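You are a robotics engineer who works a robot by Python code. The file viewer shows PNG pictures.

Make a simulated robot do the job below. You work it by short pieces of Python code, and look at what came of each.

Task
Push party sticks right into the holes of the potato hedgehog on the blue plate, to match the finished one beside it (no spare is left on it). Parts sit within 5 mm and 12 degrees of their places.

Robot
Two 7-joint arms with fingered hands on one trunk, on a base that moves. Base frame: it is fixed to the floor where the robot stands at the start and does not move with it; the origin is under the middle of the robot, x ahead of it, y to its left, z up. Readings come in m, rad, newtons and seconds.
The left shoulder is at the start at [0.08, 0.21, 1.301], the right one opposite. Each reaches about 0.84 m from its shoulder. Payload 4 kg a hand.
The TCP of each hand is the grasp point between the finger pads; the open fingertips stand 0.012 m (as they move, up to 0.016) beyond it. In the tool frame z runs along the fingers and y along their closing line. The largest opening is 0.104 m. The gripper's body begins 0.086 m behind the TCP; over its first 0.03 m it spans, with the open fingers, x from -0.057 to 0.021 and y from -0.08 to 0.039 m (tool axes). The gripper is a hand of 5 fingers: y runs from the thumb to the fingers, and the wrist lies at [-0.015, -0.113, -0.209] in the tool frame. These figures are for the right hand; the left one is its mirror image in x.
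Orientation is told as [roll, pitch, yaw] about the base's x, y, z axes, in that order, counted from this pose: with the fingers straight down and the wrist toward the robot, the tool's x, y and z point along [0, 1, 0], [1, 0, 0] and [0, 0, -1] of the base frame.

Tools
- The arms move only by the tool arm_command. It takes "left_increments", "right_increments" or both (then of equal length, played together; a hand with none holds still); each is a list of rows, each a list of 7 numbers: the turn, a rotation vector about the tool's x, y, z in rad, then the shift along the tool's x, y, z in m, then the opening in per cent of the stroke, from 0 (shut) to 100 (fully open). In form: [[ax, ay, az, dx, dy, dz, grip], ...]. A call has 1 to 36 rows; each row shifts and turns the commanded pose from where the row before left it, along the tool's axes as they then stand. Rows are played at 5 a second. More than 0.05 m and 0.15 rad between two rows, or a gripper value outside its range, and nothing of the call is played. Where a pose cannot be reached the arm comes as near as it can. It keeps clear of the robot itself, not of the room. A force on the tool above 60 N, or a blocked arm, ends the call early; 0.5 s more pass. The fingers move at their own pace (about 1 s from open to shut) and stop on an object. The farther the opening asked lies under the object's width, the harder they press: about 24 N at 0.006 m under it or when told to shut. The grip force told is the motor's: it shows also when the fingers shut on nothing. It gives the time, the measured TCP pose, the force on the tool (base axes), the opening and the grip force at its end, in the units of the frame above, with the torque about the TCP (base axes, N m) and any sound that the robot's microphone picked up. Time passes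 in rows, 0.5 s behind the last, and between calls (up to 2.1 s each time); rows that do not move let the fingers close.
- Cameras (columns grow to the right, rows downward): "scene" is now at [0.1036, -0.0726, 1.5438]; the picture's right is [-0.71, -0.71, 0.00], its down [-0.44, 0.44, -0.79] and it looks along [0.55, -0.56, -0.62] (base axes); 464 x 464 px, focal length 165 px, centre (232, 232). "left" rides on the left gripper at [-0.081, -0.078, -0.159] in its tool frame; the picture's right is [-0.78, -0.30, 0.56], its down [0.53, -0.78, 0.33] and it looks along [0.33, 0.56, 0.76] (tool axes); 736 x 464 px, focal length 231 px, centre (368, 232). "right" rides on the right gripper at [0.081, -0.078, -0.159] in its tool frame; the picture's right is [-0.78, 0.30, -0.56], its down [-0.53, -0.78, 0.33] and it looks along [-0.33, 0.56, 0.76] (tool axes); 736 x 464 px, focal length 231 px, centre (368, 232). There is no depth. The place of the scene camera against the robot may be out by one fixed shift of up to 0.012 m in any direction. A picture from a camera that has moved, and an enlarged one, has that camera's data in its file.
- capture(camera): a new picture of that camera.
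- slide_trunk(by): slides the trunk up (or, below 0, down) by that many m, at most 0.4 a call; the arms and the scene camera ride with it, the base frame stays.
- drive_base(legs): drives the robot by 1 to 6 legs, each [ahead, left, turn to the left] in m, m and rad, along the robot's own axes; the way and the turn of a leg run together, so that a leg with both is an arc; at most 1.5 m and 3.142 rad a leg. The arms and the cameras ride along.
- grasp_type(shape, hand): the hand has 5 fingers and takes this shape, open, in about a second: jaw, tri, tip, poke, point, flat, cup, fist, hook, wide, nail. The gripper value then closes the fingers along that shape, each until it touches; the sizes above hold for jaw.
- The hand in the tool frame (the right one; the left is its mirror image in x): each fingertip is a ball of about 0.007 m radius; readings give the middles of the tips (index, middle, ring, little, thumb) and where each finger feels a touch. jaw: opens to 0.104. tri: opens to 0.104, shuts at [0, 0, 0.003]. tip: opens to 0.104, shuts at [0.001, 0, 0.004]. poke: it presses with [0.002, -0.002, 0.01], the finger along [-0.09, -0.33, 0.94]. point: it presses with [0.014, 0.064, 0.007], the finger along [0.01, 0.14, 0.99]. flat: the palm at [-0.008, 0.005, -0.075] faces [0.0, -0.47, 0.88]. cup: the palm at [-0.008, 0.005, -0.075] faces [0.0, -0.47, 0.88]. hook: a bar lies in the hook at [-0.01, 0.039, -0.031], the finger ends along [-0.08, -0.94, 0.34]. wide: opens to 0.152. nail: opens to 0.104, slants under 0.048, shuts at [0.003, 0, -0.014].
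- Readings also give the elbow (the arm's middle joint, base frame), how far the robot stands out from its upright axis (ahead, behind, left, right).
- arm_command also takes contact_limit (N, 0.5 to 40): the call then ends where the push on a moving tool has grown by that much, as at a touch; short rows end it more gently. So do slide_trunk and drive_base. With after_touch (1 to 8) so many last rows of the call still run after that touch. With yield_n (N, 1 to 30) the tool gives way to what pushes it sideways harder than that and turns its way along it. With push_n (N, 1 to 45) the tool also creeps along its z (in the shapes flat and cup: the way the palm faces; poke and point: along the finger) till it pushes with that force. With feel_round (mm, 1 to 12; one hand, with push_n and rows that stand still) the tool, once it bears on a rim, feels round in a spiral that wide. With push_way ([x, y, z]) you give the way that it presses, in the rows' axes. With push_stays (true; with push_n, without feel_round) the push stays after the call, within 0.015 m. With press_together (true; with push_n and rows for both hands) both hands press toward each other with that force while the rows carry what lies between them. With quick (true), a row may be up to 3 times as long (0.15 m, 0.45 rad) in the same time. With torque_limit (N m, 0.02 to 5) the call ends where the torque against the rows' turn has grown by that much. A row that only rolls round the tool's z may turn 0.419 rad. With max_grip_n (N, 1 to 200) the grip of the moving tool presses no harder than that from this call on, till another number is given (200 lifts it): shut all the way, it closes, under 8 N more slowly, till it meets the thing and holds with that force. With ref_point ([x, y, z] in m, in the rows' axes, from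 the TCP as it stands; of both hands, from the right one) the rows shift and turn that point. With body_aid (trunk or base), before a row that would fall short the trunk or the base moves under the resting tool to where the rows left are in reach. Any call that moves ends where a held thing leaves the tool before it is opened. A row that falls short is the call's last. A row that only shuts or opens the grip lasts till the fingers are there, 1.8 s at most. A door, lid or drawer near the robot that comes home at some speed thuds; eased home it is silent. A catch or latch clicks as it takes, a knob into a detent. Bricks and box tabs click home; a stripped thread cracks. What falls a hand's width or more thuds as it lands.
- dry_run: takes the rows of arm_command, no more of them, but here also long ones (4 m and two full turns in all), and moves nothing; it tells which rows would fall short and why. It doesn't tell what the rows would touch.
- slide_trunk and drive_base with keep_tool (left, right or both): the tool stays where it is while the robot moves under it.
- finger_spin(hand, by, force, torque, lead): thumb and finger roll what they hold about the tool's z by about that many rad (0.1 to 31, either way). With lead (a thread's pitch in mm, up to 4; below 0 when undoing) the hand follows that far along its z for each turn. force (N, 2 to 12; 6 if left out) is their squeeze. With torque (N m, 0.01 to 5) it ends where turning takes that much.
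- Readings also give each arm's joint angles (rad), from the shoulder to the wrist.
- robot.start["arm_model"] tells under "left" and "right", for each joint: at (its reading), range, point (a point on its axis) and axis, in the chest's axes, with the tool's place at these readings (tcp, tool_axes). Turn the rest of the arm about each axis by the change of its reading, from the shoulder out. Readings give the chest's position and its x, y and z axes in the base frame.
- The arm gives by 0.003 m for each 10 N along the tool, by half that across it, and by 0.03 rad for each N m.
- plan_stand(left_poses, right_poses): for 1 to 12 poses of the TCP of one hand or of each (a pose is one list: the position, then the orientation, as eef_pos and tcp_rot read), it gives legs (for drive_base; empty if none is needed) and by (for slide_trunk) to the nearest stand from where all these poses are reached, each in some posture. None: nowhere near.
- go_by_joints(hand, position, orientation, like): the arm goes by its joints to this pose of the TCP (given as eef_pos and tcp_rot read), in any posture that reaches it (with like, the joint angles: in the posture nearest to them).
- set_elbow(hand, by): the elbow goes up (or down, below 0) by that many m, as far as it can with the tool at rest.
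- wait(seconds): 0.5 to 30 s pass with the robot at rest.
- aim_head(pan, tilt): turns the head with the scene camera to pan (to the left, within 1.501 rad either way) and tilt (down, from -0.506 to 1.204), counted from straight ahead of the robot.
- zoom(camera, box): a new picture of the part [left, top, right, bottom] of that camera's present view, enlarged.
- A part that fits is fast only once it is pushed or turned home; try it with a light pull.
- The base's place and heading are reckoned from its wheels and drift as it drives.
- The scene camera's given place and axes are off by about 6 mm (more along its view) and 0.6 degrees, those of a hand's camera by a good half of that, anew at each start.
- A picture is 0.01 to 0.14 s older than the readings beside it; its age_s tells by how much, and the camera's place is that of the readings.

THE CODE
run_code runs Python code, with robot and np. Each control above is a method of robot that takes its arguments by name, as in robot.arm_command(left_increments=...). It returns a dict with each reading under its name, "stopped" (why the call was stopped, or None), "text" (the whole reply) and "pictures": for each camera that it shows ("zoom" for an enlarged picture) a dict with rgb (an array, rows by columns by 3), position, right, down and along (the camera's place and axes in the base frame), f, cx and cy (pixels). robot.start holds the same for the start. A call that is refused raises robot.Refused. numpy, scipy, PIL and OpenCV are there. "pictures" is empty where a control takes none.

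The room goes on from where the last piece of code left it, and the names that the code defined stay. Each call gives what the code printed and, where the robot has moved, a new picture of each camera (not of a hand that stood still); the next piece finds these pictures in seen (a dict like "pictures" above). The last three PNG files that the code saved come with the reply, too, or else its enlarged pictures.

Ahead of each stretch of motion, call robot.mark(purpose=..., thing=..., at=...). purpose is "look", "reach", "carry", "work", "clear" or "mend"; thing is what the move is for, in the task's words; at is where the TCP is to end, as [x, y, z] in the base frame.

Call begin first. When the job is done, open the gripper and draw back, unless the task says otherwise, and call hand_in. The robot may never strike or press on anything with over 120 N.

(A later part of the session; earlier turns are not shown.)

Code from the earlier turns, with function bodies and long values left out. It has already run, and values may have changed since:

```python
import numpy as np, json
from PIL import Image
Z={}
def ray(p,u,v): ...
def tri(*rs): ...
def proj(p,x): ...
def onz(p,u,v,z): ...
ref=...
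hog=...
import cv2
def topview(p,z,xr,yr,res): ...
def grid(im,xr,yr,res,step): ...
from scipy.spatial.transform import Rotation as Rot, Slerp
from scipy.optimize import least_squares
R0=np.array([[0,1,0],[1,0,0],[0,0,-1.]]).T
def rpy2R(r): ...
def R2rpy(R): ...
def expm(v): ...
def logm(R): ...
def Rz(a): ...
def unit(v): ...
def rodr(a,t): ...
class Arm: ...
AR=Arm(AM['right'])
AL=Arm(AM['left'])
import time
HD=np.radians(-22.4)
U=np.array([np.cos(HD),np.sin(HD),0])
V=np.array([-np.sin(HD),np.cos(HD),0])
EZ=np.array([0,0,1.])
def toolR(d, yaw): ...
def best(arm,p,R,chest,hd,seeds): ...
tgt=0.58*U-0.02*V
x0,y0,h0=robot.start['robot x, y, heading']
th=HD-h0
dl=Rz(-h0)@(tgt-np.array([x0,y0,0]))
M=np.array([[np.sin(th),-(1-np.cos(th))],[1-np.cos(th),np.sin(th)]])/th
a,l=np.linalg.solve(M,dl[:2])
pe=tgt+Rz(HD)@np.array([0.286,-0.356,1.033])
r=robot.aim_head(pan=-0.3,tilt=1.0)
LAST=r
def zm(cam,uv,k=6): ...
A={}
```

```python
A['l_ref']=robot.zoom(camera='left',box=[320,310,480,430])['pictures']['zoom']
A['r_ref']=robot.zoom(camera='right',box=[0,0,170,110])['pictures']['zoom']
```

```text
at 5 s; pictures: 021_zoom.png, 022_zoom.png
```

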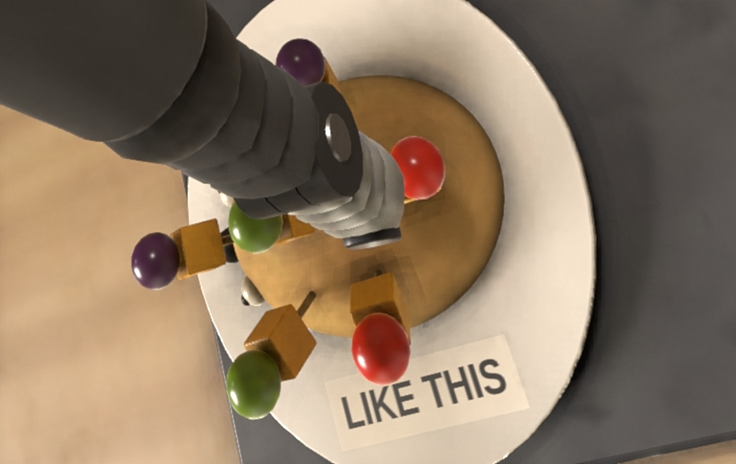

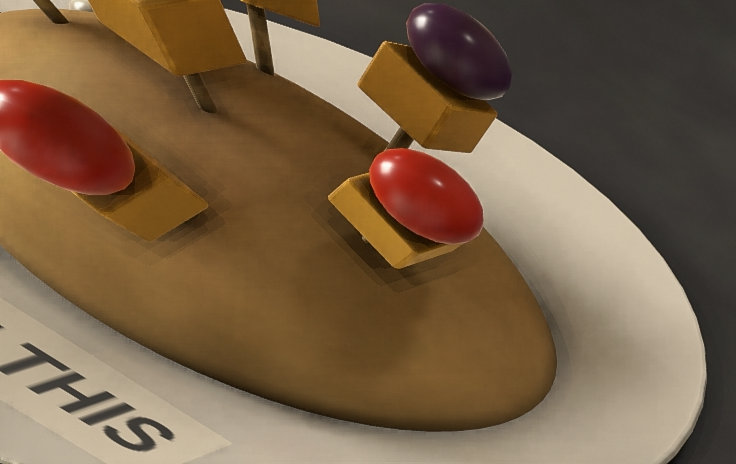

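```python
from scipy.ndimage import map_coordinates, gaussian_filter
def rays(p,uv):
    uv=np.atleast_2d(uv)
    d=p['along']+np.outer((uv[:,0]-p['cx'])/p['f'],p['right'])+np.outer((uv[:,1]-p['cy'])/p['f'],p['down'])
    return d/np.linalg.norm(d,axis=1,keepdims=True)
def holefit(p,uv,rad=26):
    im=p['rgb'].astype(float);u,v=int(uv[0]),int(uv[1])
    sub=im[max(v-rad,0):v+rad,max(u-rad,0):u+rad];s=gaussian_filter(sub[...,0]-sub[...,2],0.7)
    thr=0.5*(np.percentile(s,70)+np.percentile(s,3))
    m=(s<thr).astype(np.uint8);n,lab=cv2.connectedComponents(m)
    l=lab[v-max(v-rad,0),u-max(u-rad,0)]
    if l==0: return np.array(uv,float),None
    c=max(cv2.findContours((lab==l).astype(np.uint8),cv2.RETR_EXTERNAL,cv2.CHAIN_APPROX_NONE)[0],key=len)
    e=cv2.fitEllipse(c)
    return np.array(e[0])+[max(u-rad,0)+.5,max(v-rad,0)+.5],(round(e[1][0]+1,1),round(e[1][1]+1,1))
def ballfit(p,uv,rpx,show=None):
    # fit a cone to the ball outline
    im=gaussian_filter(p['rgb'].astype(float),(0.8,0.8,0))
    ax=rays(p,uv)[0]
    al=rpx/p['f']*(ax@p['along'])
    for it,wd in enumerate((0.3,0.15,0.08)):
        e1=unit(np.cross(ax,p['down']));e2=np.cross(ax,e1)
        th=np.linspace(0,2*np.pi,90,endpoint=False);rr=al*np.linspace(1-wd,1+wd,41)
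        D=np.cos(rr)[None,:,None]*ax+np.sin(rr)[None,:,None]*(np.cos(th)[:,None,None]*e1+np.sin(th)[:,None,None]*e2)
        q=proj(p,p['position']+D)
        C=np.stack([map_coordinates(im[...,c],[q[...,1]-.5,q[...,0]-.5],order=1,mode='nearest') for c in range(3)],-1)
        ch=C/(C.sum(-1,keepdims=True)+30)*300
        g=np.linalg.norm(np.gradient(C,axis=1),axis=-1)+2*np.linalg.norm(np.gradient(ch,axis=1),axis=-1)
        j=g.argmax(1);E=D[np.arange(90),j]
        f=lambda x:(np.arccos(np.clip(E@unit(ax+x[0]*e1+x[1]*e2),-1,1))-x[2])*p['f']
        s=least_squares(f,[0,0,al],loss='cauchy',f_scale=0.6,x_scale=1e-3)
        ax=unit(ax+s.x[0]*e1+s.x[1]*e2);al=s.x[2]
    return proj(p,p['position']+ax),al,float(np.mean(np.abs(s.fun)<1))
HP={'s_hog':dict(F=(247,253),FR=(181,232),FL=(286,209),C=(226,184),BR=(165,181),BL=(268,159),B=(206,136)),
'r_hog':dict(F=(351,218),FR=(308,121),FL=(469,251),C=(427,141),BR=(371,75),BL=(522,202),B=(484,107)),
'l_hog':dict(F=(393,289),FR=(256,275),FL=(453,172),C=(313,164),BR=(201,181),BL=(386,78),B=(254,73))}
OBS=[] # (point name, picture, uv)
for k,d in HP.items():
    for n,uv in d.items():
        c,e=holefit(A[k],uv,16 if k[0]=='s' else 26)
        if k=='r_hog' and n in('BR','B'): c=np.array(uv,float)
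        OBS.append(('h'+n,A[k],c));print(k,n,c,e)
for n in HP['s_hog']:
    print(n,*tri(*[ray(p,*uv) for m,p,uv in OBS if m=='h'+n]))
BP={'s_bd':(18,dict(Ga=(94,117),Ra=(187,92),Pa=(279,72),Pb=(139,212),Gb=(234,185),Rb=(337,166),Rc=(188,314),Pc=(288,285),W=(386,261))),
'r_bd':(21,dict(Ga=(380,39),Ra=(469,104),Pb=(323,123),Gb=(422,191),Rb=(512,264),Rc=(255,226),Pc=(368,296),W=(466,362))),
'l_bd':(20,dict(Ga=(454,167),Ra=(567,105),Pa=(702,39),Pb=(554,255),Gb=(692,191),Rc=(686,371)))}
ANG=[]
for k,(rp,d) in BP.items():
    for n,uv in d.items():
        c,al,ok=ballfit(A[k],uv,rp);OBS.append((n,A[k],c));ANG.append((n,A[k],al));print(k,n,c,round(al,5),round(ok,2))
for n in BP['s_bd'][1]:
    x,e=tri(*[ray(p,*uv) for m,p,uv in OBS if m==n])
    print(n,x,e,[round(np.sin(al)*np.linalg.norm(x-p['position']),4) for m,p,al in ANG if m==n])
```

```text
s_hog F [246.9885 253.4003] (16.1, 18.9)
s_hog FR [182.0909 232.2699] (14.1, 16.8)
s_hog FL [287.055  209.4935] (10.3, 16.2)
s_hog C [226.435  184.6699] (11.3, 14.0)
s_hog BR [165.2203 181.2643] (10.6, 16.6)
s_hog BL [268.523  159.3317] (4.2, 10.2)
s_hog B [206. 137.] (4.3, 10.6)
r_hog F [351.3047 219.5939] (30.3, 31.9)
r_hog FR [308.4617 121.8948] (17.5, 29.4)
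r_hog FL [469.4089 252.7833] (21.9, 29.6)
r_hog C [428.106  142.0048] (16.4, 27.0)
r_hog BR [371.  75.] (3.1, 16.4)
r_hog BL [523.2648 202.4279] (13.8, 29.0)
r_hog B [484. 107.] (2.7, 13.0)
l_hog F [394.2686 290.2731] (33.1, 37.7)
l_hog FR [255.8997 275.7891] (26.0, 30.5)
l_hog FL [453.6982 172.9974] (25.5, 34.6)
l_hog C [313.9558 165.3516] (24.5, 28.9)
l_hog BR [200.9733 181.7184] (19.2, 30.0)
l_hog BL [386.6417  78.4683] (19.5, 32.7)
l_hog B [254.075   72.7141] (18.2, 29.5)
F [ 0.9386 -0.5863  0.8915] [0.0032, 0.0015, 0.0046]
FR [ 0.9661 -0.5714  0.8905] [0.0028, 0.0017, 0.0044]
FL [ 0.9461 -0.6165  0.8904] [0.0035, 0.0014, 0.0048]
C [ 0.9695 -0.5999  0.8987] [0.0031, 0.0016, 0.0045]
BR [ 0.9929 -0.5833  0.8907] [0.0027, 0.0018, 0.0043]
BL [ 0.973  -0.6285  0.8906] [0.0034, 0.0015, 0.0048]
B [ 1.0002 -0.6135  0.8921] [0.003, 0.0016, 0.0044]
s_bd Ga [ 94.2563 117.0779] 0.01223 0.89
s_bd Ra [186.5537  91.0118] 0.01152 0.87
s_bd Pa [278.3388  71.671 ] 0.01095 0.92
s_bd Pb [139.1246 212.2914] 0.01197 0.89
s_bd Gb [234.4787 185.4838] 0.01189 0.86
s_bd Rb [336.7711 166.3398] 0.01107 0.83
s_bd Rc [187.7214 314.87  ] 0.01242 0.83
s_bd Pc [288.1591 285.4393] 0.01185 0.84
s_bd W [386.7709 261.6299] 0.01239 1.0
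r_bd Ga [380.6944  39.1286] 0.02322 0.8
r_bd Ra [469.3498 103.6399] 0.02219 0.9
r_bd Pb [323.7803 124.661 ] 0.02453 0.88
r_bd Gb [422.1146 191.8567] 0.0243 0.78
r_bd Rb [512.0848 263.9887] 0.02256 0.8
r_bd Rc [255.5647 226.1524] 0.02686 0.84
r_bd Pc [368.3523 296.1329] 0.02608 0.8
r_bd W [466.1582 362.9021] 0.0266 1.0
l_bd Ga [454.0415 167.7544] 0.02467 1.0
l_bd Ra [566.7192 105.5708] 0.02308 1.0
l_bd Pa [702.2914  39.7375] 0.02156 1.0
l_bd Pb [553.7818 255.0144] 0.02507 0.99
l_bd Gb [691.4472 192.0122] 0.02385 1.0
l_bd Rc [685.4162 371.1067] 0.02556 0.99
Ga [ 0.8778 -0.6992  0.9051] [0.0049, 0.0007, 0.0053] [np.float64(0.0094), np.float64(0.0092), np.float64(0.009)]
Ra [ 0.8603 -0.7482  0.9044] [0.0054, 0.001, 0.0054] [np.float64(0.0091), np.float64(0.009), np.float64(0.009)]
Pa [ 0.8417 -0.8082  0.8873] [0.005, 0.005] [np.float64(0.0092), np.float64(0.0094)]
Pb [ 0.8245 -0.6761  0.9038] [0.005, 0.0008, 0.0051] [np.float64(0.0089), np.float64(0.0089), np.float64(0.0088)]
Gb [ 0.8064 -0.7248  0.9026] [0.0055, 0.0013, 0.0052] [np.float64(0.0091), np.float64(0.009), np.float64(0.009)]
Rb [ 0.7734 -0.759   0.9253] [0.0015, 0.0015] [np.float64(0.0084), np.float64(0.008)]
Rc [ 0.7711 -0.6525  0.9034] [0.0053, 0.0012, 0.0051] [np.float64(0.0089), np.float64(0.0089), np.float64(0.0089)]
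Pc [ 0.7447 -0.6911  0.9255] [0.0001, 0.0001] [np.float64(0.0085), np.float64(0.0082)]
W [ 0.7229 -0.7287  0.9352] [0.0007, 0.0007] [np.float64(0.009), np.float64(0.0084)]
at 5 s; pictures: none, as the robot has not moved
```

```python
# tag pictures: camera, view id, base epoch
def tag(p,cam,view,ep=1): p['cam']=cam;p['view']=view;p['ep']=ep;return p
cn={'s':'scene','r':'right','l':'left'}
for k,p in Z.items(): tag(p,cn[k[0]],'0'+k[0],0)
for k,p in A.items(): tag(p,cn[k[0]],'1'+k[0],1)
def addball(n,p,uv,rp):
    c,al,ok=ballfit(p,uv,rp)
    if ok>0.5: OBS.append((n,p,c));ANG.append((n,p,al))
    print(n,p['view'],c,round(al,5),round(ok,2))
nm=dict(P1='mF',G1='mFL',R1='mFR',G2='mC',R2='mBL',P2='mBR',R3='mB')
for k,n in nm.items():
    for key,uv,rp in zip(('s_ref','r_ref','l_ref'),ref[k],(16.5,18,22)): addball(n,Z[key],uv,rp)
for n,uv in dict(Ga=(97,132),Ra=(169,114),Pa=(239,99),Pb=(124,178),Gb=(198,160),Rb=(276,145),Rc=(155,229),Pc=(231,209),W=(306,191)).items(): addball(n,Z['s_board'],uv,14.5)
for n,uv,rp in [('mF',(156,261),24),('mFL',(254,385),27),('mBL',(381,348),29),('mB',(416,168),28),('mBR',(301,63),23),('mC',(255,225),26)]: addball(n,A['l_ref'],uv,rp)
for n,uv,rp in [('mBR',(459,51),38),('mB',(427,196),38)]: addball(n,A['r_ref'],uv,rp)
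for n,k in dict(F='hA',FR='hB',FL='hC',C='hD').items():
    for key,uv in zip(('s_hog','r_hog'),hog[k]):
        c,e=holefit(Z[key],uv,14);OBS.append(('h'+n,Z[key],c));print(n,c,e)
for key,uv,rp in [(Z['s_hog'],(236,224),11),(Z['r_hog'],(309,258),17),(A['s_hog'],(261,331),14),(A['r_hog'],(271,334),26),(A['l_hog'],(475,419),27)]:
    c,al,ok=ballfit(key,uv,rp);OBS.append(('nose',key,c));print(c,ok)
```

```text
mF 0s [ 98.1312 145.4637] 0.00856 0.96
mF 0r [321.5248  77.1631] 0.01124 0.99
mF 0l [193.4029 222.5003] 0.01414 0.98
mFL 0s [163.2805 179.4096] 0.00851 0.82
mFL 0r [314.2478 134.008 ] 0.01256 0.89
mFL 0l [265.531 242.167] 0.01482 0.87
mFR 0s [152.6476  88.1464] 0.00853 0.97
mFR 0r [392.7036 121.6959] 0.00942 0.97
mFR 0l [253.6229 124.043 ] 0.01332 0.94
mC 0s [198.4113 102.0349] 0.00905 0.93
mC 0r [404.2844 145.8327] 0.0122 0.89
mC 0l [305.6547 111.7892] 0.01461 0.97
mBL 0s [258.2357 158.7926] 0.00886 0.81
mBL 0r [372.6095 218.7182] 0.01315 0.81
mBL 0l [384.9916 171.5758] 0.01526 0.79
mBR 0s [241.1162  70.268 ] 0.00807 0.73
mBR 0r [447.183  204.2786] 0.01054 0.92
mBR 0l [365.1396  50.3253] 0.01316 0.99
mB 0s [305.6654  99.7926] 0.00902 0.97
mB 0r [446.3713 260.0475] 0.01221 0.91
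mB 0l [454.1305  57.7039] 0.01462 0.93
Ga 0s [ 97.088  131.9963] 0.00832 0.93
Ra 0s [168.16   113.4813] 0.00782 0.91
Pa 0s [238.5826  99.2346] 0.00741 0.9
Pb 0s [124.4524 178.9157] 0.00775 0.93
Gb 0s [198.2831 162.0549] 0.00849 0.86
Rb 0s [275.5839 145.17  ] 0.0076 0.92
Rc 0s [153.9261 229.6265] 0.00828 0.94
Pc 0s [231.7281 209.0538] 0.00793 0.98
W 0s [306.4887 191.6267] 0.00865 0.98
mF 1l [155.7106 260.386 ] 0.02205 0.98
mFL 1l [254.6428 384.4162] 0.02413 0.71
mBL 1l [380.9463 348.5738] 0.02518 0.69
mB 1l [416.0485 169.1157] 0.02673 0.68
mBR 1l [300.6485  63.1846] 0.02362 0.62
mC 1l [254.4239 223.2649] 0.02416 0.71
mBR 1r [459.6394  53.0433] 0.02013 1.0
mB 1r [427.3299 197.3978] 0.02213 0.98
F [221.1507 166.072 ] (12.0, 12.8)
F [383.4393 203.1206] (17.2, 18.0)
FR [173.2573 159.3882] (8.5, 12.4)
FR [362.8676 143.8799] (8.9, 18.0)
FL [254.7751 142.1976] (7.0, 12.5)
FL [430.4736 243.6244] (9.0, 17.8)
C [207.1025 126.4995] (7.1, 10.9)
C [425.4416 172.6419] (6.4, 14.3)
[236.4217 225.2664] 0.9888888888888889
[308.8067 258.5657] 0.9111111111111111
[261.7305 333.1753] 0.8888888888888888
[270.5278 335.1179] 0.9222222222222223
[474.8739 419.4242] 0.7444444444444445
at 5 s; pictures: none, as the robot has not moved
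```

```python
from scipy.sparse import lil_matrix
CAL={'cam':{c:np.zeros(6) for c in cn.values()},'view':{},'base':np.zeros(3),'pts':{},'rb':0.009}
def camR(p): return Rot.from_matrix(np.array([p['right'],p['down'],p['along']]).T).as_matrix()
def corr(p,C=None):
    C=C or CAL
    if '_R' not in p: p['_R']=camR(p)
    R=p['_R'];m=C['cam'][p['cam']]+C['view'].get(p['view'],np.zeros(6))
    o=p['position']+R@m[:3];R=R@rodr(*axang(m[3:]))
    if p.get('ep',1)==0:
        b=C['base'];T=rodr(EZ,b[2]);c=np.array([0.9,-0.55,0]);o=T@(o-c)+c+np.array([b[0],b[1],0]);R=T@R
    return dict(position=o,right=R[:,0],down=R[:,1],along=R[:,2],f=p['f'],cx=p['cx'],cy=p['cy'],rgb=p['rgb'])
def axang(v):
    n=np.linalg.norm(v);return (v/n,n) if n>1e-12 else (EZ,0.0)
EXTRA=[]
def BA(verbose=True):
    names=sorted({o[0] for o in OBS});views=sorted({o[1]['view'] for o in OBS})
    names=[n for n in names if len({o[1]['view'] for o in OBS if o[0]==n})>1]
    ob=[o for o in OBS if o[0] in names];an=[o for o in ANG if o[0] in names]
    for n in names:
        if n not in CAL['pts']: CAL['pts'][n]=tri(*[ray(corr(p),*uv) for m,p,uv in ob if m==n])[0]
    cams=list(CAL['cam'])
    x0=np.concatenate([CAL['cam'][c] for c in cams]+[CAL['view'].get(v,np.zeros(6)) for v in views]+[CAL['base'],[CAL['rb']]]+[CAL['pts'][n] for n in names])
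    vp={o[1]['view']:o[1] for o in ob}
    def unp(x):
        i=18+6*len(views)
        return {'cam':{c:x[6*k:6*k+6] for k,c in enumerate(cams)},'view':{v:x[18+6*k:24+6*k] for k,v in enumerate(views)},'base':x[i:i+3],'rb':x[i+3],'pts':{n:x[i+4+3*k:i+7+3*k] for k,n in enumerate(names)}}
    loc=np.array([unit([(uv[0]-p['cx'])/p['f'],(uv[1]-p['cy'])/p['f'],1]) for n,p,uv in ob])
    sg=np.array([0.0006 if p['cam']=='scene' else 0.0006 for n,p,uv in ob])
    vi=np.array([views.index(p['view']) for n,p,uv in ob]);pi=np.array([names.index(n) for n,p,uv in ob])
    avi=np.array([views.index(p['view']) for n,p,a in an]);api=np.array([names.index(n) for n,p,a in an]);aa=np.array([a for n,p,a in an])
    def res(x,ret=False):
        C=unp(x);cs=[corr(vp[v],C) if v in vp else None for v in views]
        O=np.array([c['position'] if c else np.zeros(3) for c in cs]);RR=np.array([[c['right'],c['down'],c['along']] if c else np.eye(3) for c in cs])
        P=np.array([C['pts'][n] for n in names])
        d=np.einsum('nij,nj->ni',RR[vi],P[pi]-O[vi]);L=np.linalg.norm(d,axis=1,keepdims=True);e=d/L-loc
        if ret: return np.linalg.norm(e,axis=1)*L[:,0]
        e=e/sg[:,None];e=e/np.sqrt(np.sqrt(1+(e**2).sum(1,keepdims=True)/4))
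        ea=(np.linalg.norm(P[api]-O[avi],axis=1)*np.sin(aa)-C['rb'])/0.00015;ea=ea/np.sqrt(np.sqrt(1+ea**2/2))
        out=[e.ravel(),ea]
        for c in cams: out.append(C['cam'][c]/(np.array([.007,.007,.009,.007,.007,.007]) if c=='scene' else np.array([.002,.002,.003,.004,.004,.004])))
        for v in views: out.append(C['view'][v]/(np.array([.002]*3+[.002]*3) if vp[v]['cam']=='scene' else np.array([.0006]*3+[.002]*3)))
        out.append(C['base']/[.02,.02,.03])
        for f in EXTRA: out.append(f(C))
        return np.concatenate(out)
    s=least_squares(res,x0,x_scale=1e-3,max_nfev=25)
    C=unp(s.x);CAL['view'].update(C['view']);CAL['pts'].update(C['pts']);CAL.update(cam=C['cam'],base=C['base'],rb=C['rb'])
    cov=np.linalg.inv(s.jac.T@s.jac);sd=unp(np.sqrt(np.diag(cov)));e=res(s.x,True)
    if verbose:
        print('cost',s.cost,'n',len(ob),'rb',C['rb'],'base',C['base'])
        for c in cams: print(c,C['cam'][c],sd['cam'][c])
        for v in views: print(v,C['view'][v])
        for n in names: print(n,C['pts'][n],sd['pts'][n],'maxres %.4f'%e[pi==names.index(n)].max())
    return sd
ROW=['Ga','Ra','Pa','Pb','Gb','Rb','Rc','Pc','W']
def level(C):
    z=np.array([C['pts'][n][2] for n in ROW]);return (z-z.mean())/0.0005
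EXTRA.append(level)
t=time.time();sd=BA();print(time.time()-t)
```

```text
cost 71.02674711573053 n 95 rb 0.009053805795398157 base [ 0.015  -0.0063 -0.0029]
scene [-0.003   0.0016  0.0038  0.0008 -0.0052  0.0012] [0.0033 0.0029 0.0042 0.003  0.0036 0.003 ]
right [-0.0006  0.0001 -0.0008 -0.0002 -0.0036  0.0014] [0.0015 0.0017 0.002  0.0027 0.0023 0.0027]
left [ 0.0004 -0.0006 -0.0015  0.0027  0.0014 -0.0034] [0.0017 0.0016 0.0022 0.0024 0.003  0.0025]
0l [ 0.0001 -0.0002 -0.0001  0.0008  0.0005 -0.0004]
0r [-0.0001 -0.     -0.0001  0.0006 -0.0007  0.0008]
0s [-0.0006  0.0004 -0.0003 -0.     -0.0005 -0.0006]
1l [-0.      0.0001 -0.     -0.0001 -0.0001 -0.0004]
1r [ 0.      0.      0.0001 -0.0006 -0.0002 -0.0004]
1s [ 0.0003 -0.0003  0.0005  0.0001  0.0001  0.0007]
Ga [ 0.8806 -0.6995  0.9011] [0.0027 0.0025 0.0041] maxres 0.0003
Gb [ 0.8081 -0.724   0.9007] [0.0022 0.0027 0.0041] maxres 0.0010
Pa [ 0.8414 -0.7949  0.9011] [0.0025 0.0034 0.0041] maxres 0.0002
Pb [ 0.8265 -0.6757  0.9007] [0.0023 0.0023 0.0041] maxres 0.0001
Pc [ 0.7539 -0.7005  0.901 ] [0.0019 0.0025 0.0041] maxres 0.0002
Ra [ 0.8626 -0.7482  0.9013] [0.0026 0.0029 0.0041] maxres 0.0002
Rb [ 0.784  -0.7721  0.901 ] [0.0021 0.0032 0.0041] maxres 0.0003
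Rc [ 0.7727 -0.6517  0.9009] [0.002  0.0021 0.0041] maxres 0.0002
W [ 0.7331 -0.7472  0.9011] [0.0019 0.0029 0.0041] maxres 0.0003
hB [ 1.0062 -0.6138  0.8851] [0.0038 0.0021 0.0044] maxres 0.0001
hBL [ 0.9784 -0.629   0.8838] [0.0036 0.0021 0.0044] maxres 0.0001
hBR [ 0.9987 -0.583   0.8837] [0.0038 0.0019 0.0044] maxres 0.0000
hC [ 0.9747 -0.5999  0.8922] [0.0035 0.0019 0.0043] maxres 0.0001
hF [ 0.9431 -0.5859  0.8853] [0.0032 0.0019 0.0043] maxres 0.0001
hFL [ 0.9508 -0.6166  0.884 ] [0.0033 0.002  0.0043] maxres 0.0002
hFR [ 0.9711 -0.5709  0.8839] [0.0035 0.0018 0.0043] maxres 0.0002
mB [ 0.91   -0.4144  0.9181] [0.0028 0.0021 0.004 ] maxres 0.0003
mBL [ 0.8831 -0.3677  0.9172] [0.0026 0.0024 0.004 ] maxres 0.0003
mBR [ 0.9639 -0.4037  0.9169] [0.0033 0.0022 0.004 ] maxres 0.0004
mC [ 0.9332 -0.3623  0.9325] [0.003  0.0025 0.0039] maxres 0.0003
mF [ 0.957  -0.3103  0.9173] [0.0033 0.0029 0.004 ] maxres 0.0004
mFL [ 0.9035 -0.3216  0.9173] [0.0028 0.0028 0.004 ] maxres 0.0003
mFR [ 0.9802 -0.3556  0.9195] [0.0042 0.0026 0.0042] maxres 0.0009
nose [ 0.9175 -0.5746  0.8603] [0.003  0.0018 0.0045] maxres 0.0001
1.2211754322052002
at 5 s; pictures: none, as the robot has not moved
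```

```python
P=CAL['pts']
def zat(cam,base,x,k=6):
    uv=proj(corr(base),x);p=zm(cam,uv,k);return tag(p,base['cam'],base['view'],base['ep'])
A['r_b1']=zat('right',A['r'],(P['Rc']+P['Pc'])/2-[0,0,.015])
A['r_b2']=zat('right',A['r'],(P['Ga']+P['Gb'])/2-[0,0,.015])
A['l_b1']=zat('left',A['l'],(P['Ga']+P['Pb']+P['Ra'])/3-[0,0,.01])
```

```text
at 5 s; pictures: 023_zoom.png, 024_zoom.png, 025_zoom.png
```

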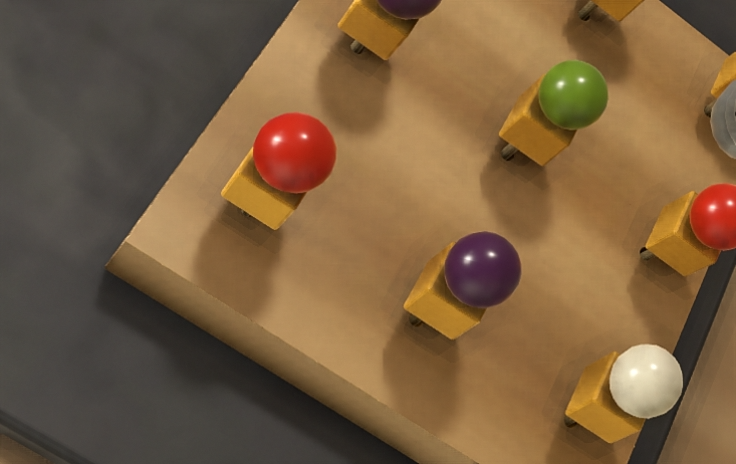

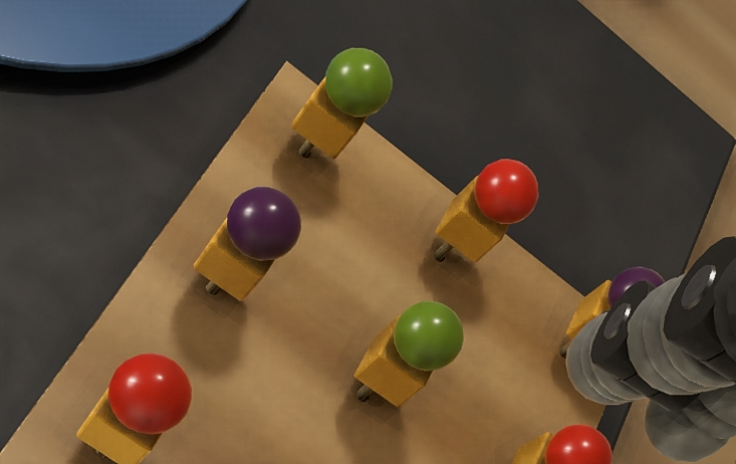

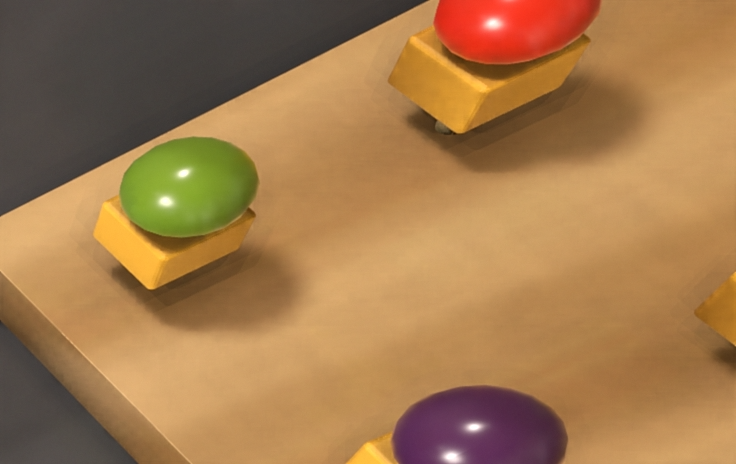

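```python
# corners: (stick, pic, sx(+far), sy(+left), sz(+top), uv)
cc=[('Ra','l_b1',1,1,-1,(389,79)),('Ra','l_b1',-1,1,-1,(459,134)),('Ra','l_b1',1,1,1,(412,35)),('Ra','l_b1',-1,1,1,(487,86)),('Ra','l_b1',-1,-1,1,(591,39)),
('Ga','l_b1',1,1,-1,(94,235)),('Ga','l_b1',-1,1,-1,(150,290)),('Ga','l_b1',1,1,1,(105,202)),('Ga','l_b1',-1,1,1,(163,259)),('Ga','l_b1',-1,-1,1,(257,213)),
('Ga','r_b2',-1,1,-1,(292,126)),('Ga','r_b2',-1,-1,-1,(333,159)),('Ra','r_b2',-1,1,-1,(436,233)),('Ra','r_b2',-1,-1,-1,(475,264)),('Pb','r_b2',-1,1,-1,(194,265)),('Pb','r_b2',-1,-1,-1,(240,302)),('Gb','r_b2',-1,1,-1,(355,374)),('Gb','r_b2',-1,-1,-1,(398,408)),
('Rc','r_b1',-1,1,-1,(221,195)),('Rc','r_b1',-1,-1,-1,(276,231)),('Pc','r_b1',-1,1,-1,(404,307)),('Pc','r_b1',-1,-1,-1,(453,340))]
def f(x):
    return np.concatenate([proj(corr(A[k]),P[n]+Rz(x[3])@np.array([sx*x[0],sy*x[0],-x[2]+sz*x[1]]))-uv for n,k,sx,sy,sz,uv in cc])
s=least_squares(f,[.007,.007,.016,-.4],x_scale=1e-3);print(s.x,np.degrees(s.x[3]),np.abs(s.fun).max(),s.fun.round(0))
for n,uv in dict(Ga=(305,154),Ra=(440,257),Pb=(212,290),Gb=(363,395)).items():
    x,e=tri(ray(corr(A['r_b2']),*uv),(P[n],EZ));print(n,x-P[n],e)
print('board corner',tri(ray(corr(A['r_b2']),287,62),ray(corr(A['l_bd']),377,184),ray(corr(A['s_bd']),30,130)))
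print('mat corner',tri(ray(corr(A['r_b2']),735,138),ray(corr(A['l']),720,140)))
print('mat corner ref',tri(ray(corr(Z['s_ref']),71,381),ray(corr(Z['r_ref']),79,155),ray(corr(A['l']),372,446)))
print('rows',np.degrees(np.arctan2(*(P['Ga']+P['Ra']+P['Pa']-P['Rc']-P['Pc']-P['W'])[1::-1])), np.linalg.norm(P['Ga']-P['Pb']),np.linalg.norm(P['Ga']-P['Ra']))
print('hog axis',np.degrees(np.arctan2(*(P['hB']-P['hF'])[1::-1])),np.degrees(np.arctan2(*(P['mF']-P['mB'])[1::-1])))
```

```text
[ 0.0074  0.0078  0.016  -0.3971] -22.753519344097594 6.735172568273811 [-7. -0. -5. -4. -3. -2. -2.  0. -3. -4. -1.  4.  1.  2. -0.  2.  4. -1. -0.  1. -2. -1. -1. -2.  1. -4.  1. -6. -2.  2. -0. -2. -1.  0. -0. -3. -2.
 -0. -3. -2.  1. -2.  1. -4.]
Ga [-0.0004 -0.0008 -0.0384] [0.0009, 0.0009]
Ra [-0.0006 -0.0008 -0.0416] [0.001, 0.001]
Pb [-0.0003 -0.0006 -0.0382] [0.0006, 0.0006]
Gb [-0.0005 -0.0006 -0.0403] [0.0008, 0.0008]
board corner (array([ 0.9124, -0.6939,  0.8599]), [0.0003, 0.0003, 0.0004])
mat corner (array([ 0.8334, -0.7436,  0.9795]), [0.0162, 0.0162])
mat corner ref (array([ 0.8859, -0.2349,  0.8346]), [0.001, 0.0015, 0.0008])
rows -23.781784920398458 0.059056205328742936 0.051933739363746484
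hog axis -23.831238250715042 65.70739193605037
at 5 s; pictures: none, as the robot has not moved
```

```python
P=CAL['pts']
KEYS=['F','FL','BL','B','BR','FR','C']
SG=dict(F=(1,0),B=(-1,0),FL=(1,1),FR=(1,-1),BL=(-1,1),BR=(-1,-1),C=(0,0))
def pat(k,a):  # a: end dx,dz ; side dx,dy,dz
    sx,sy=SG[k]
    if k=='C': return np.zeros(3)
    return np.array([sx*a[0],0,a[1]]) if sy==0 else np.array([sx*a[2],sy*a[3],a[4]])
def fitpat(pre,keys):
    f=lambda x:np.concatenate([x[:3]+expm([x[3],x[4],0])@Rz(x[5])@pat(k,x[6:])-P[pre+k] for k in keys])
    d=P[pre+'F']-P[pre+'B']
    s=least_squares(f,np.r_[P[pre+'C'],0,0,np.arctan2(d[1],d[0]),.03,-.007,.015,.025,-.008],x_scale=1e-3);print(pre,s.x,np.abs(s.fun).max());return s.x
xh=fitpat('h',KEYS);xm=fitpat('m',[k for k in KEYS if k!='FR'])
LD={}
Lb=xm[2]-xh[2];print('ball over hole',Lb)
for k in KEYS:
    d=pat(k,xm[6:])+[0,0,Lb]-pat(k,xh[6:]);LD[k]=unit(d);print(k,np.linalg.norm(d),np.degrees(np.arccos(LD[k][2])),np.degrees(np.arctan2(d[1],d[0])))
def tiltM(d):
    ax=np.cross(EZ,d);n=np.linalg.norm(ax);return rodr(ax/n,np.arccos(np.clip(d[2],-1,1))) if n>1e-9 else np.eye(3)
def drawstick(im,p,ball,R,L=0.04,col=(0,255,255),s=1,h=0.0076):
    c=ball-R[:,2]*0.0165
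    V8=np.array([[a,b,d] for a in(-1,1) for b in(-1,1) for d in(-1,1)])
    q=proj(p,c+(V8*h)@R.T)*s
    for i in range(8):
        for j in range(i):
            if np.abs(V8[i]-V8[j]).sum()==2: cv2.line(im,tuple((q[i]*16-8).astype(int)),tuple((q[j]*16-8).astype(int)),col,1,cv2.LINE_AA,4)
    q=proj(p,np.array([ball,ball-R[:,2]*L]))*s;cv2.line(im,tuple((q[0]*16-8).astype(int)),tuple((q[1]*16-8).astype(int)),(255,0,255),1,cv2.LINE_AA,4)
for nme,pic,box in(('o1',Z['l_ref'],(150,0,520,320)),('o2',Z['r_ref'],(220,30,500,320)),('o3',A['l_ref'],(110,30,480,430))):
    im=cv2.resize(pic['rgb'],None,fx=3,fy=3,interpolation=cv2.INTER_CUBIC)
    for k in KEYS: drawstick(im,corr(pic),xm[:3]+Rz(xm[5])@pat(k,xm[6:]),Rz(xm[5])@tiltM(LD[k]),s=3)
    Image.fromarray(im).crop([b*3 for b in box]).save(nme+'.png')
```

```text
h [ 0.9747 -0.5999  0.8922 -0.0008  0.0043  2.7249  0.0345 -0.007   0.0151  0.0251 -0.0083] 5.812520700798629e-05
m [ 0.9336 -0.3625  0.9325 -0.0028  0.006   1.1501  0.0571 -0.0148  0.0252  0.0442 -0.0155] 0.00044934125966766825
ball over hole 0.040298946222238174
F 0.039595863649892295 34.77249317587858 0.0
FL 0.039568933495150414 33.14517865857941 62.098717274344665
BL 0.039568933495150414 33.14517865857941 117.90128272565534
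B 0.039595863649892295 34.77249317587858 180.0
BR 0.039568933495150414 33.14517865857941 -117.90128272565534
FR 0.039568933495150414 33.14517865857941 -62.098717274344665
C 0.040298946222238174 0.0 0.0
at 5 s; pictures: o1.png, o2.png, o3.png
```

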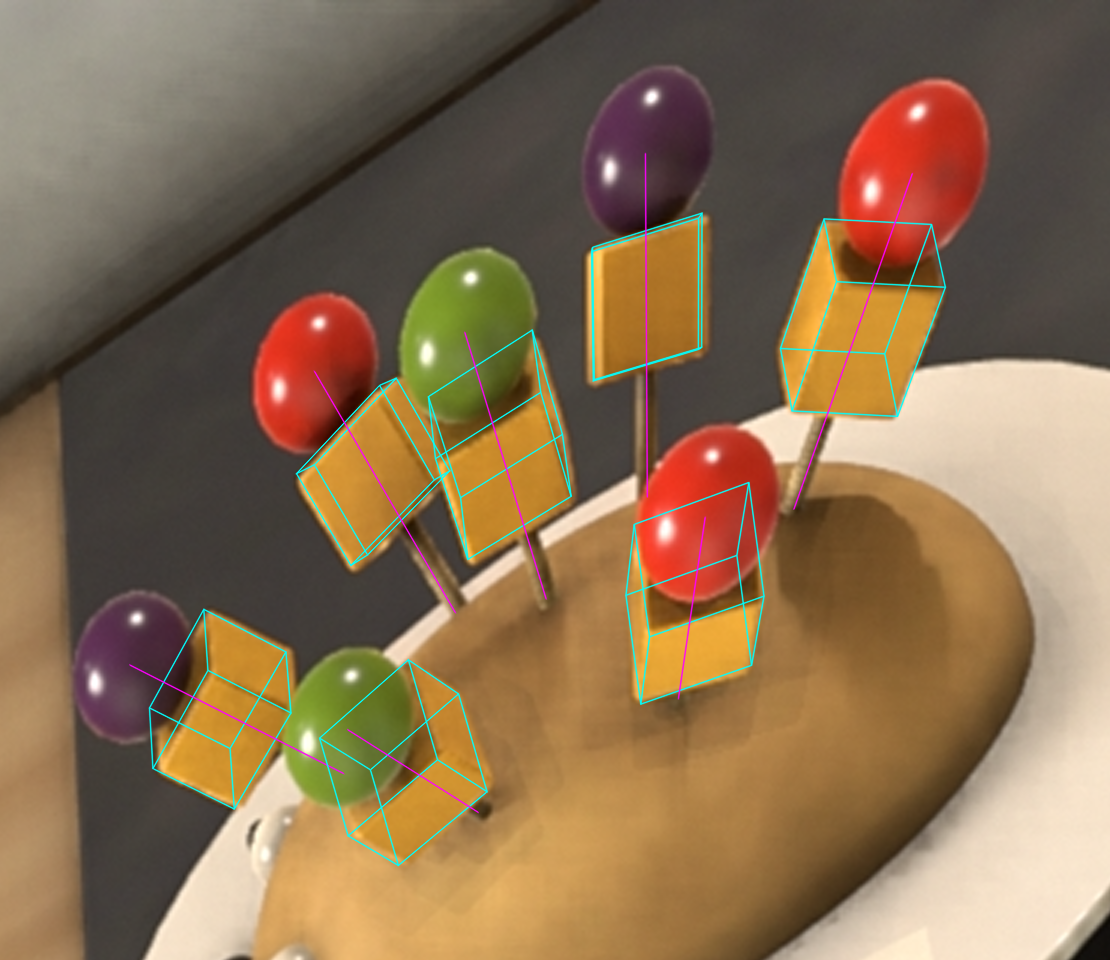

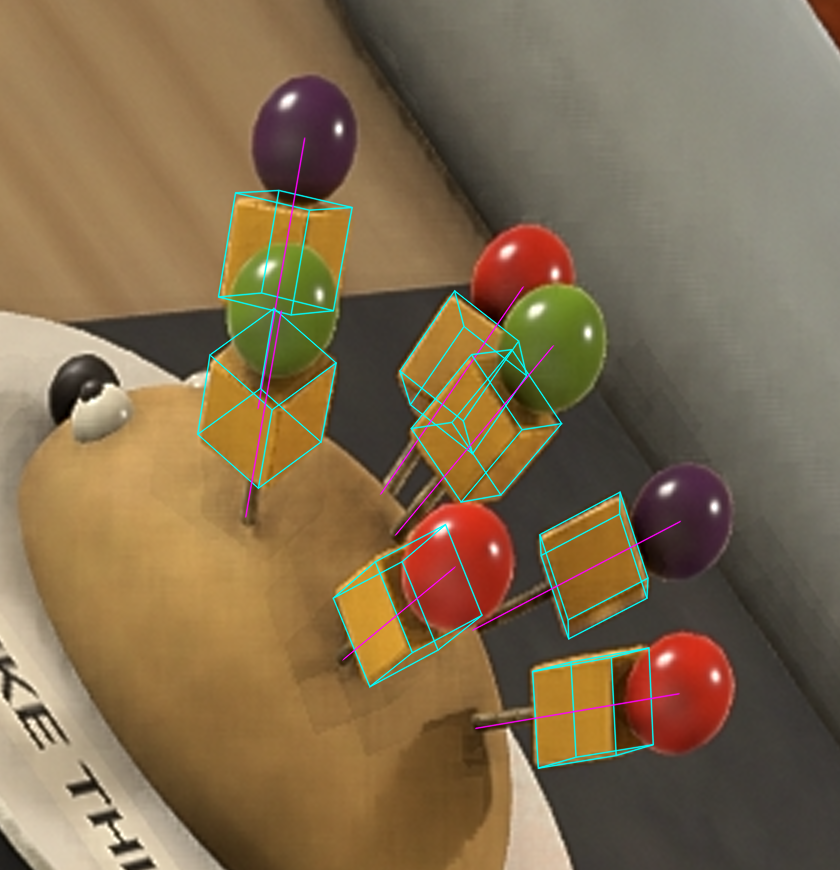

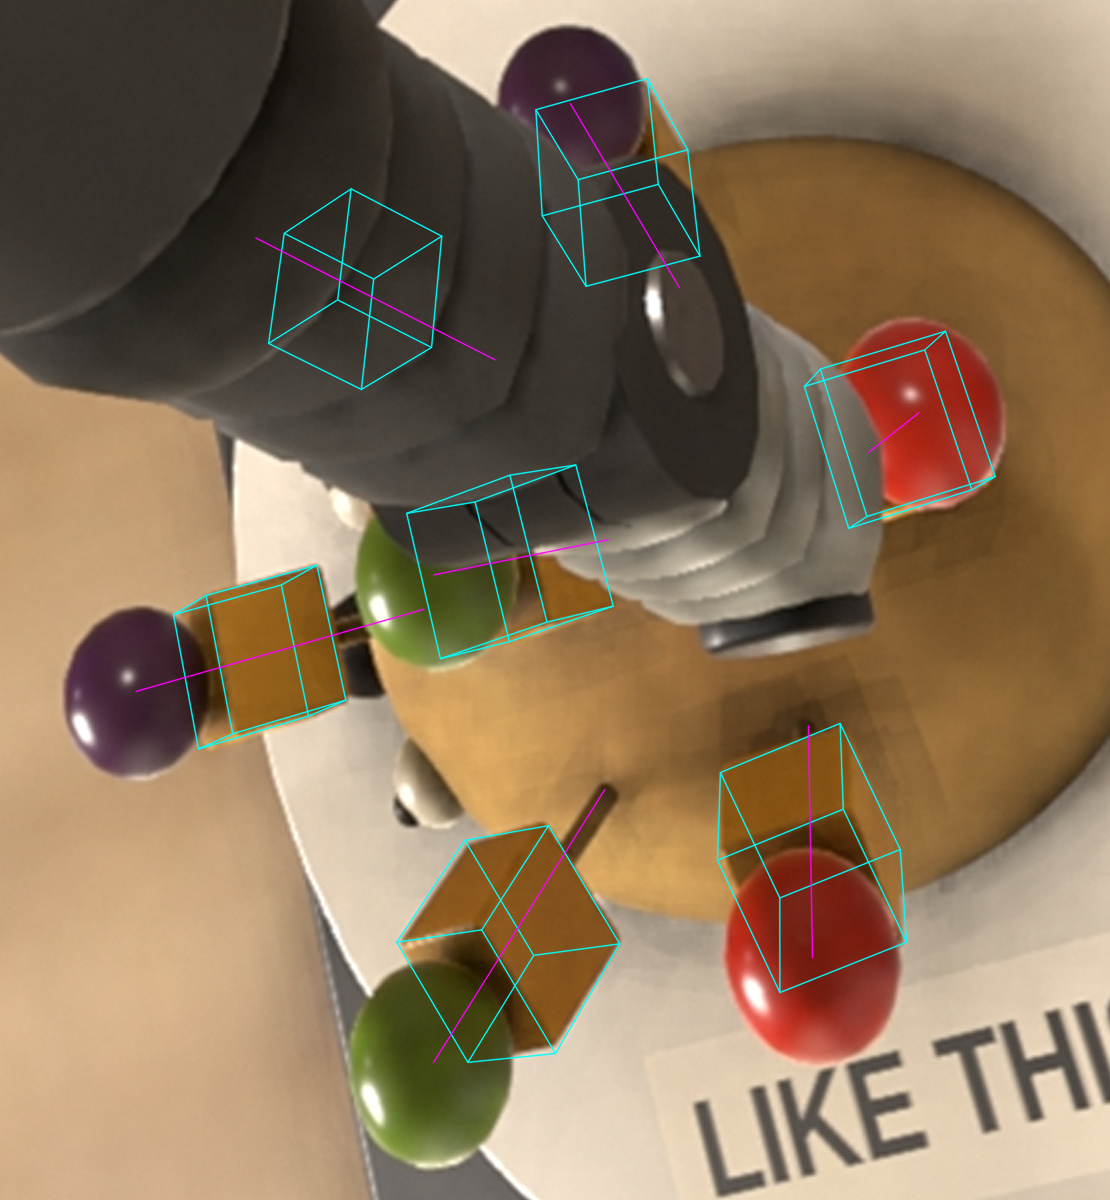

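```python
def pose(r,h='right'): return np.array(r[h+'_eef_pos']),rpy2R(r[h+'_tcp_rot'])
def chest(r): return np.array(r['chest position']),Rot.from_matrix(np.array(r['chest axes']).T).as_matrix()
HY=xh[5]-np.pi
U=np.array([np.cos(HY),np.sin(HY),0]);V=np.array([-np.sin(HY),np.cos(HY),0])
MNT={}
for h,k in(('left','l'),('right','r')):
    p,R=pose(LAST,h);MNT[h]=(R.T@(A[k]['position']-p),R.T@camR(A[k]));print(MNT[h])
def vcam(h,p,R):
    o,Rc=MNT[h];Rc=R@Rc;return dict(position=p+R@o,right=Rc[:,0],down=Rc[:,1],along=Rc[:,2],f=231.3,cx=368,cy=232)
cp,cR=chest(LAST);print('check fk',cp+cR@AR.fk(np.array(LAST['right_joint angles']))[0],LAST['right_eef_pos'], cp+cR@AL.fk(np.array(LAST['left_joint angles']))[0],LAST['left_eef_pos'])
ql=np.array(LAST['left_joint angles']);hC=P['hC']
for yaw,pit,rol in[(-50,-25,0),(-45,-35,0),(-60,-35,0),(-40,-25,-15),(-35,-30,-20),(-60,-20,10)]:
    R=Rz(HY+np.radians(yaw))@expm([0,np.radians(pit),0])@expm([np.radians(rol),0,0])@R0
    cam=hC-0.07*U+0.42*V+0.19*EZ;p=cam-R@MNT['left'][0]
    q,e=AL.ik(cR.T@(p-cp),cR.T@R,ql)
    vc=vcam('left',p,R);d=p-hC
    print(yaw,pit,rol,'tcp uvz',np.array([d@U,d@V,p[2]]),'hog px',proj(vc,hC+[0,0,.03]).round(),'board',proj(vc,P['Pa']).round(),proj(vc,P['Rc']).round(),'q',q.round(2),round(e,4),AL.margin(q).min().round(2))
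```

```text
(array([-0.0816, -0.0798, -0.1584]), array([[-0.7773,  0.5347,  0.3314],
       [-0.2957, -0.7756,  0.5577],
       [ 0.5552,  0.3355,  0.761 ]]))
(array([ 0.081 , -0.0795, -0.1579]), array([[-0.7765, -0.5344, -0.334 ],
       [ 0.2953, -0.7767,  0.5563],
       [-0.5567,  0.3334,  0.7609]]))
check fk [ 0.6803 -0.6677  1.0346] [0.6808, -0.67, 1.0333] [ 0.9391 -0.481   1.0688] [0.9398, -0.4833, 1.0668]
-50 -25 0 tcp uvz [0.082  0.3658 0.9723] hog px [563.  64.] board [617.  -6.] [785. -72.] q [ 0.18  0.68  0.17  1.03  0.92 -1.35 -1.3 ] 0.0001 0.66
-45 -35 0 tcp uvz [0.0981 0.3673 0.9982] hog px [635.  89.] board [706.  14.] [959. -75.] q [ 0.21  0.64  0.17  1.06  1.09 -1.24 -1.33] 0.0 0.76
-60 -35 0 tcp uvz [0.0788 0.3255 0.9982] hog px [528. 140.] board [561.  91.] [673.  52.] q [ 0.18  0.72  0.15  0.93  1.14 -1.43 -1.45] 0.0 0.58
-40 -25 -15 tcp uvz [0.0661 0.3552 0.9581] hog px [565. 115.] board [625.  65.] [769.  50.] q [ 0.17  0.66  0.23  0.98  0.95 -1.39 -1.15] 0.0 0.62
-35 -30 -20 tcp uvz [0.0719 0.3481 0.969 ] hog px [584. 151.] board [647. 107.] [800. 105.] q [ 0.17  0.64  0.25  0.97  1.05 -1.35 -1.14] 0.0001 0.66
-60 -20 10 tcp uvz [0.0851 0.367  0.9762] hog px [519.  31.] board [555. -47.] [ 700. -141.] q [ 0.18  0.7   0.12  1.05  0.86 -1.38 -1.42] 0.0 0.63
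at 5 s; pictures: none, as the robot has not moved
```

```python
robot.mark(purpose='reach',thing='purple party stick',at=(P['Pa']-[0,0,.0165]).round(4).tolist())
r=robot.grasp_type(shape='tip',hand='right');LAST=r
print(r['right_fingertips'],r['right_width'],r['right_eef_pos'])
```

```text
[[0.0011, 0.0585, 0.0029], [-0.0092, -0.0031, -0.0434], [-0.0239, -0.0079, -0.0497], [-0.0368, -0.009, -0.0557], [0.0001, -0.0582, 0.0022]] 0.1034 [0.6808, -0.6699, 1.0334]
at 6 s; pictures: scene
```

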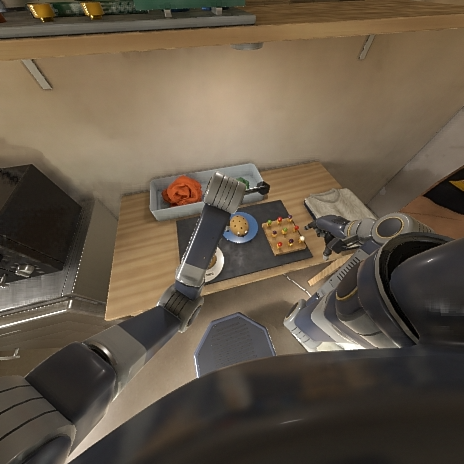

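```python
from scipy.interpolate import CubicSpline
def smooth(s): return s*s*(3-2*s)
def path(wps,n=None,vmax=0.035,wmax=0.11,ease=True):
    # wps: list of (p,R,grip); returns n poses after the first, on a smooth curve
    ps=np.array([w[0] for w in wps]);rs=Rot.from_matrix([w[1] for w in wps]);gs=np.array([w[2] for w in wps],float)
    seg=np.maximum(np.maximum(np.linalg.norm(np.diff(ps,axis=0),axis=1)/vmax,(rs[:-1].inv()*rs[1:]).magnitude()/wmax),1e-3)
    t=np.r_[0,np.cumsum(seg)]
    if n is None: n=max(1,int(np.ceil(t[-1]*(1.25 if ease else 1))))
    s=np.arange(1,n+1)/n
    if ease: s=0.5*s+0.5*smooth(s)
    s=np.clip(s*t[-1],0,t[-1])
    from scipy.interpolate import PchipInterpolator
    pp=PchipInterpolator(t,ps)(s) if len(wps)>2 else ps[0]+np.outer(s/t[-1],ps[1]-ps[0])
    RR=Slerp(t,rs)(s).as_matrix();gg=np.interp(s,t,gs)
    return [(pp[i],RR[i],gg[i]) for i in range(n)]
def torows(p,R,ps):
    out=[]
    for p1,R1,g in ps:
        out.append([float(x) for x in np.r_[logm(R.T@R1),R.T@(p1-p),g]]);p,R=p1,R1
    return out
def rep(r,h='right'):
    print('t',r['time'],'stopped',r['stopped'],h,r[h+'_eef_pos'],r[h+'_tcp_rot'],'F',r[h+'_force'],'T',r[h+'_ft_torque'],'w',r[h+'_width'],'gf',r[h+'_finger_force'],'q',r[h+'_joint angles'])
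def err(r,p,R,h='right'):
    p1,R1=pose(r,h);print('err tool axes mm',(R.T@(p1-p)*1000).round(1),'deg',np.degrees(logm(R.T@R1)).round(2))
RB=Rz(HY)@R0
RL=Rz(HY+np.radians(-45))@expm([0,np.radians(-30),0])@expm([np.radians(-15),0,0])@R0
pL=hC-0.09*U+0.44*V+0.225*EZ-RL@MNT['left'][0];print(pL,proj(vcam('left',pL,RL),hC))
pl,Rl=pose(LAST,'left');pr,Rr=pose(LAST)
pPre=P['Pa']+[0,0,0.055]
n=16
L=torows(pl,Rl,path([(pl,Rl,100),(pL,RL,100)],n))
Rw=torows(pr,Rr,path([(pr,Rr,100),(P['Pa']-0.03*U+[0,0,0.09],RB,45),(pPre,RB,32)],n))
print(np.abs(np.array(L)).max(0),np.abs(np.array(Rw)).max(0))
print(robot.dry_run(left_increments=L,right_increments=Rw)['text'])
```

```text
[ 1.162  -0.2931  1.0063] [533.1881 177.8381]
[  0.0304   0.0359   0.0682   0.0232   0.0065   0.0032 100.    ] [ 0.0003  0.0002  0.0044  0.0063  0.016   0.01   97.4522]
every row is in reach
left fingertips at the last pose, as now bent (base frame): [[1.173, -0.341, 1.034], [1.189, -0.339, 1.03], [1.206, -0.334, 1.03], [1.22, -0.317, 1.041], [1.142, -0.245, 0.975]]
right fingertips at the last pose, as now bent (base frame): [[0.894, -0.816, 0.954], [0.834, -0.8, 1.0], [0.823, -0.813, 1.007], [0.817, -0.823, 1.013], [0.787, -0.77, 0.955]]
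at 6 s; pictures: scene
```

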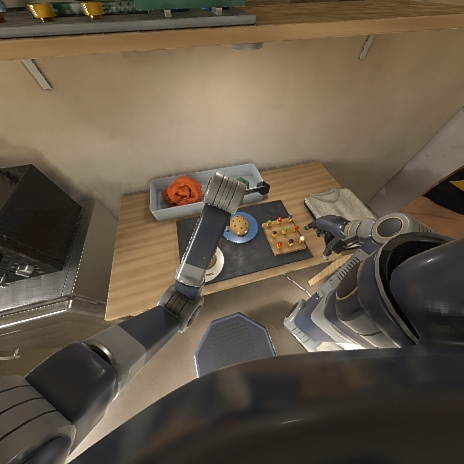

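```python
cl=tri(ray(corr(A['s']),182,186),ray(corr(A['l']),331,175));print('cloth',cl)
tb=tri(ray(corr(A['s']),253,163),ray(corr(A['l']),470,24));print('tub far corner',tb)
if cl[0][2]<0.96 and tb[0][2]<0.96:
    r=robot.arm_command(left_increments=L,right_increments=Rw);LAST=r
    rep(r);rep(r,'left');err(r,pPre,RB);err(r,pL,RL,'left');print(r['right_fingertips'],r['chest position'])
```

```text
cloth (array([ 1.4092, -0.5245,  0.8373]), [0.0047, 0.0047])
tub far corner (array([ 1.3084, -0.9991,  0.8437]), [0.0026, 0.0026])
t 10.5 stopped None right [0.8392, -0.7944, 0.9565] [0.0, -0.001, -0.414] F [0.1, -0.5, -0.3] T [0.0, -0.03, -0.03] w 0.0322 gf 0.0 q [0.733, 0.393, -0.106, 1.637, 0.38, -1.464, -0.511]
t 10.5 stopped None left [1.1607, -0.2926, 1.0066] [-0.264, -0.521, -1.197] F [-0.3, 0.1, -0.7] T [-0.03, -0.01, 0.02] w 0.1036 gf 0.0 q [0.166, 0.661, 0.304, 1.103, 0.998, -1.559, -1.141]
err tool axes mm [-0.4 -2.3 -0.4] deg [-0.06  0.   -0.16]
err tool axes mm [-1.2 -0.6 -0.5] deg [ 0.08  0.02 -0.28]
[[0.0014, 0.0246, 0.0036], [-0.0087, -0.0046, -0.0467], [-0.025, -0.0077, -0.0559], [-0.036, -0.0081, -0.0625], [0.0001, -0.0253, 0.004]] [0.5461, -0.2339, 1.3004]
at 10 s; pictures: scene, right, left
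```

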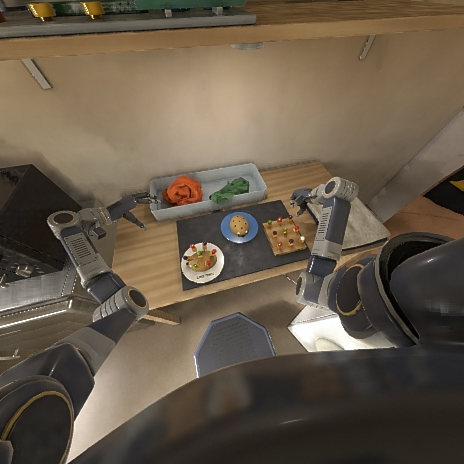

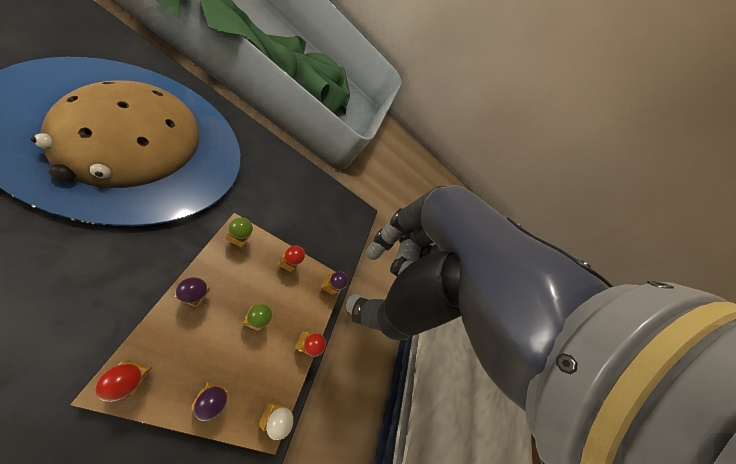

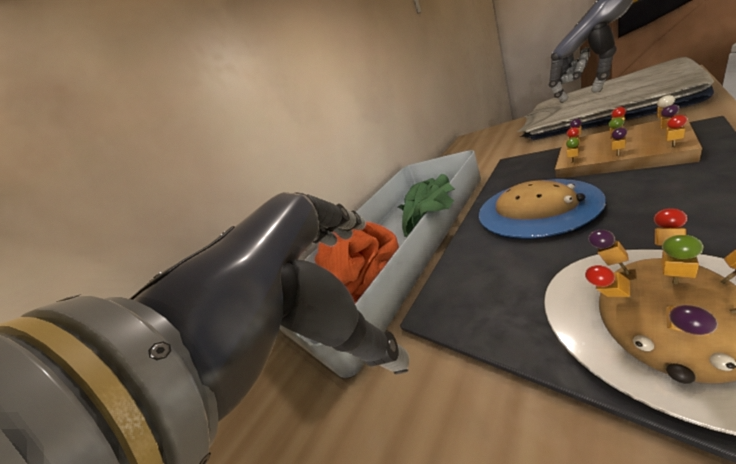

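```python
VN=[1]
def newviews(which=('scene','right','left')):
    VN[0]+=1;o={}
    for c in which:
        o[c[0]]=tag(robot.capture(camera=c)['pictures'][c],c,'%d%s'%(VN[0],c[0]))
    return o
B=newviews()
B['l_hand']=zat('left',B['l'],P['Pa']+[0,0,.05],4.5)
B['l_hog']=zat('left',B['l'],P['hC'],6)
B['r_pa']=zat('right',B['r'],P['Pa']+[0,0,.03],4)
B['r_hog']=zat('right',B['r'],P['hC']-[0,0,.01],4)
B['r_bd']=zat('right',B['r'],(P['Gb']+P['Pc']+P['Pb'])/3,2)
B['l_bd']=zat('left',B['l'],P['Gb'],5)
B['s_bd']=zat('scene',B['s'],P['Gb'],8)
B['s_hog']=zat('scene',B['s'],P['hC'],10)
B['s_ref']=zat('scene',B['s'],P['mC'],8)
B['l_ref']=zat('left',B['l'],P['mC'],3)
for k in('l_hand','l_hog','r_pa'): Image.fromarray(B[k]['rgb']).resize((1104,696),Image.BICUBIC).save(k+'.png')
```

```text
at 10 s; pictures: l_hand.png, l_hog.png, r_pa.png
```

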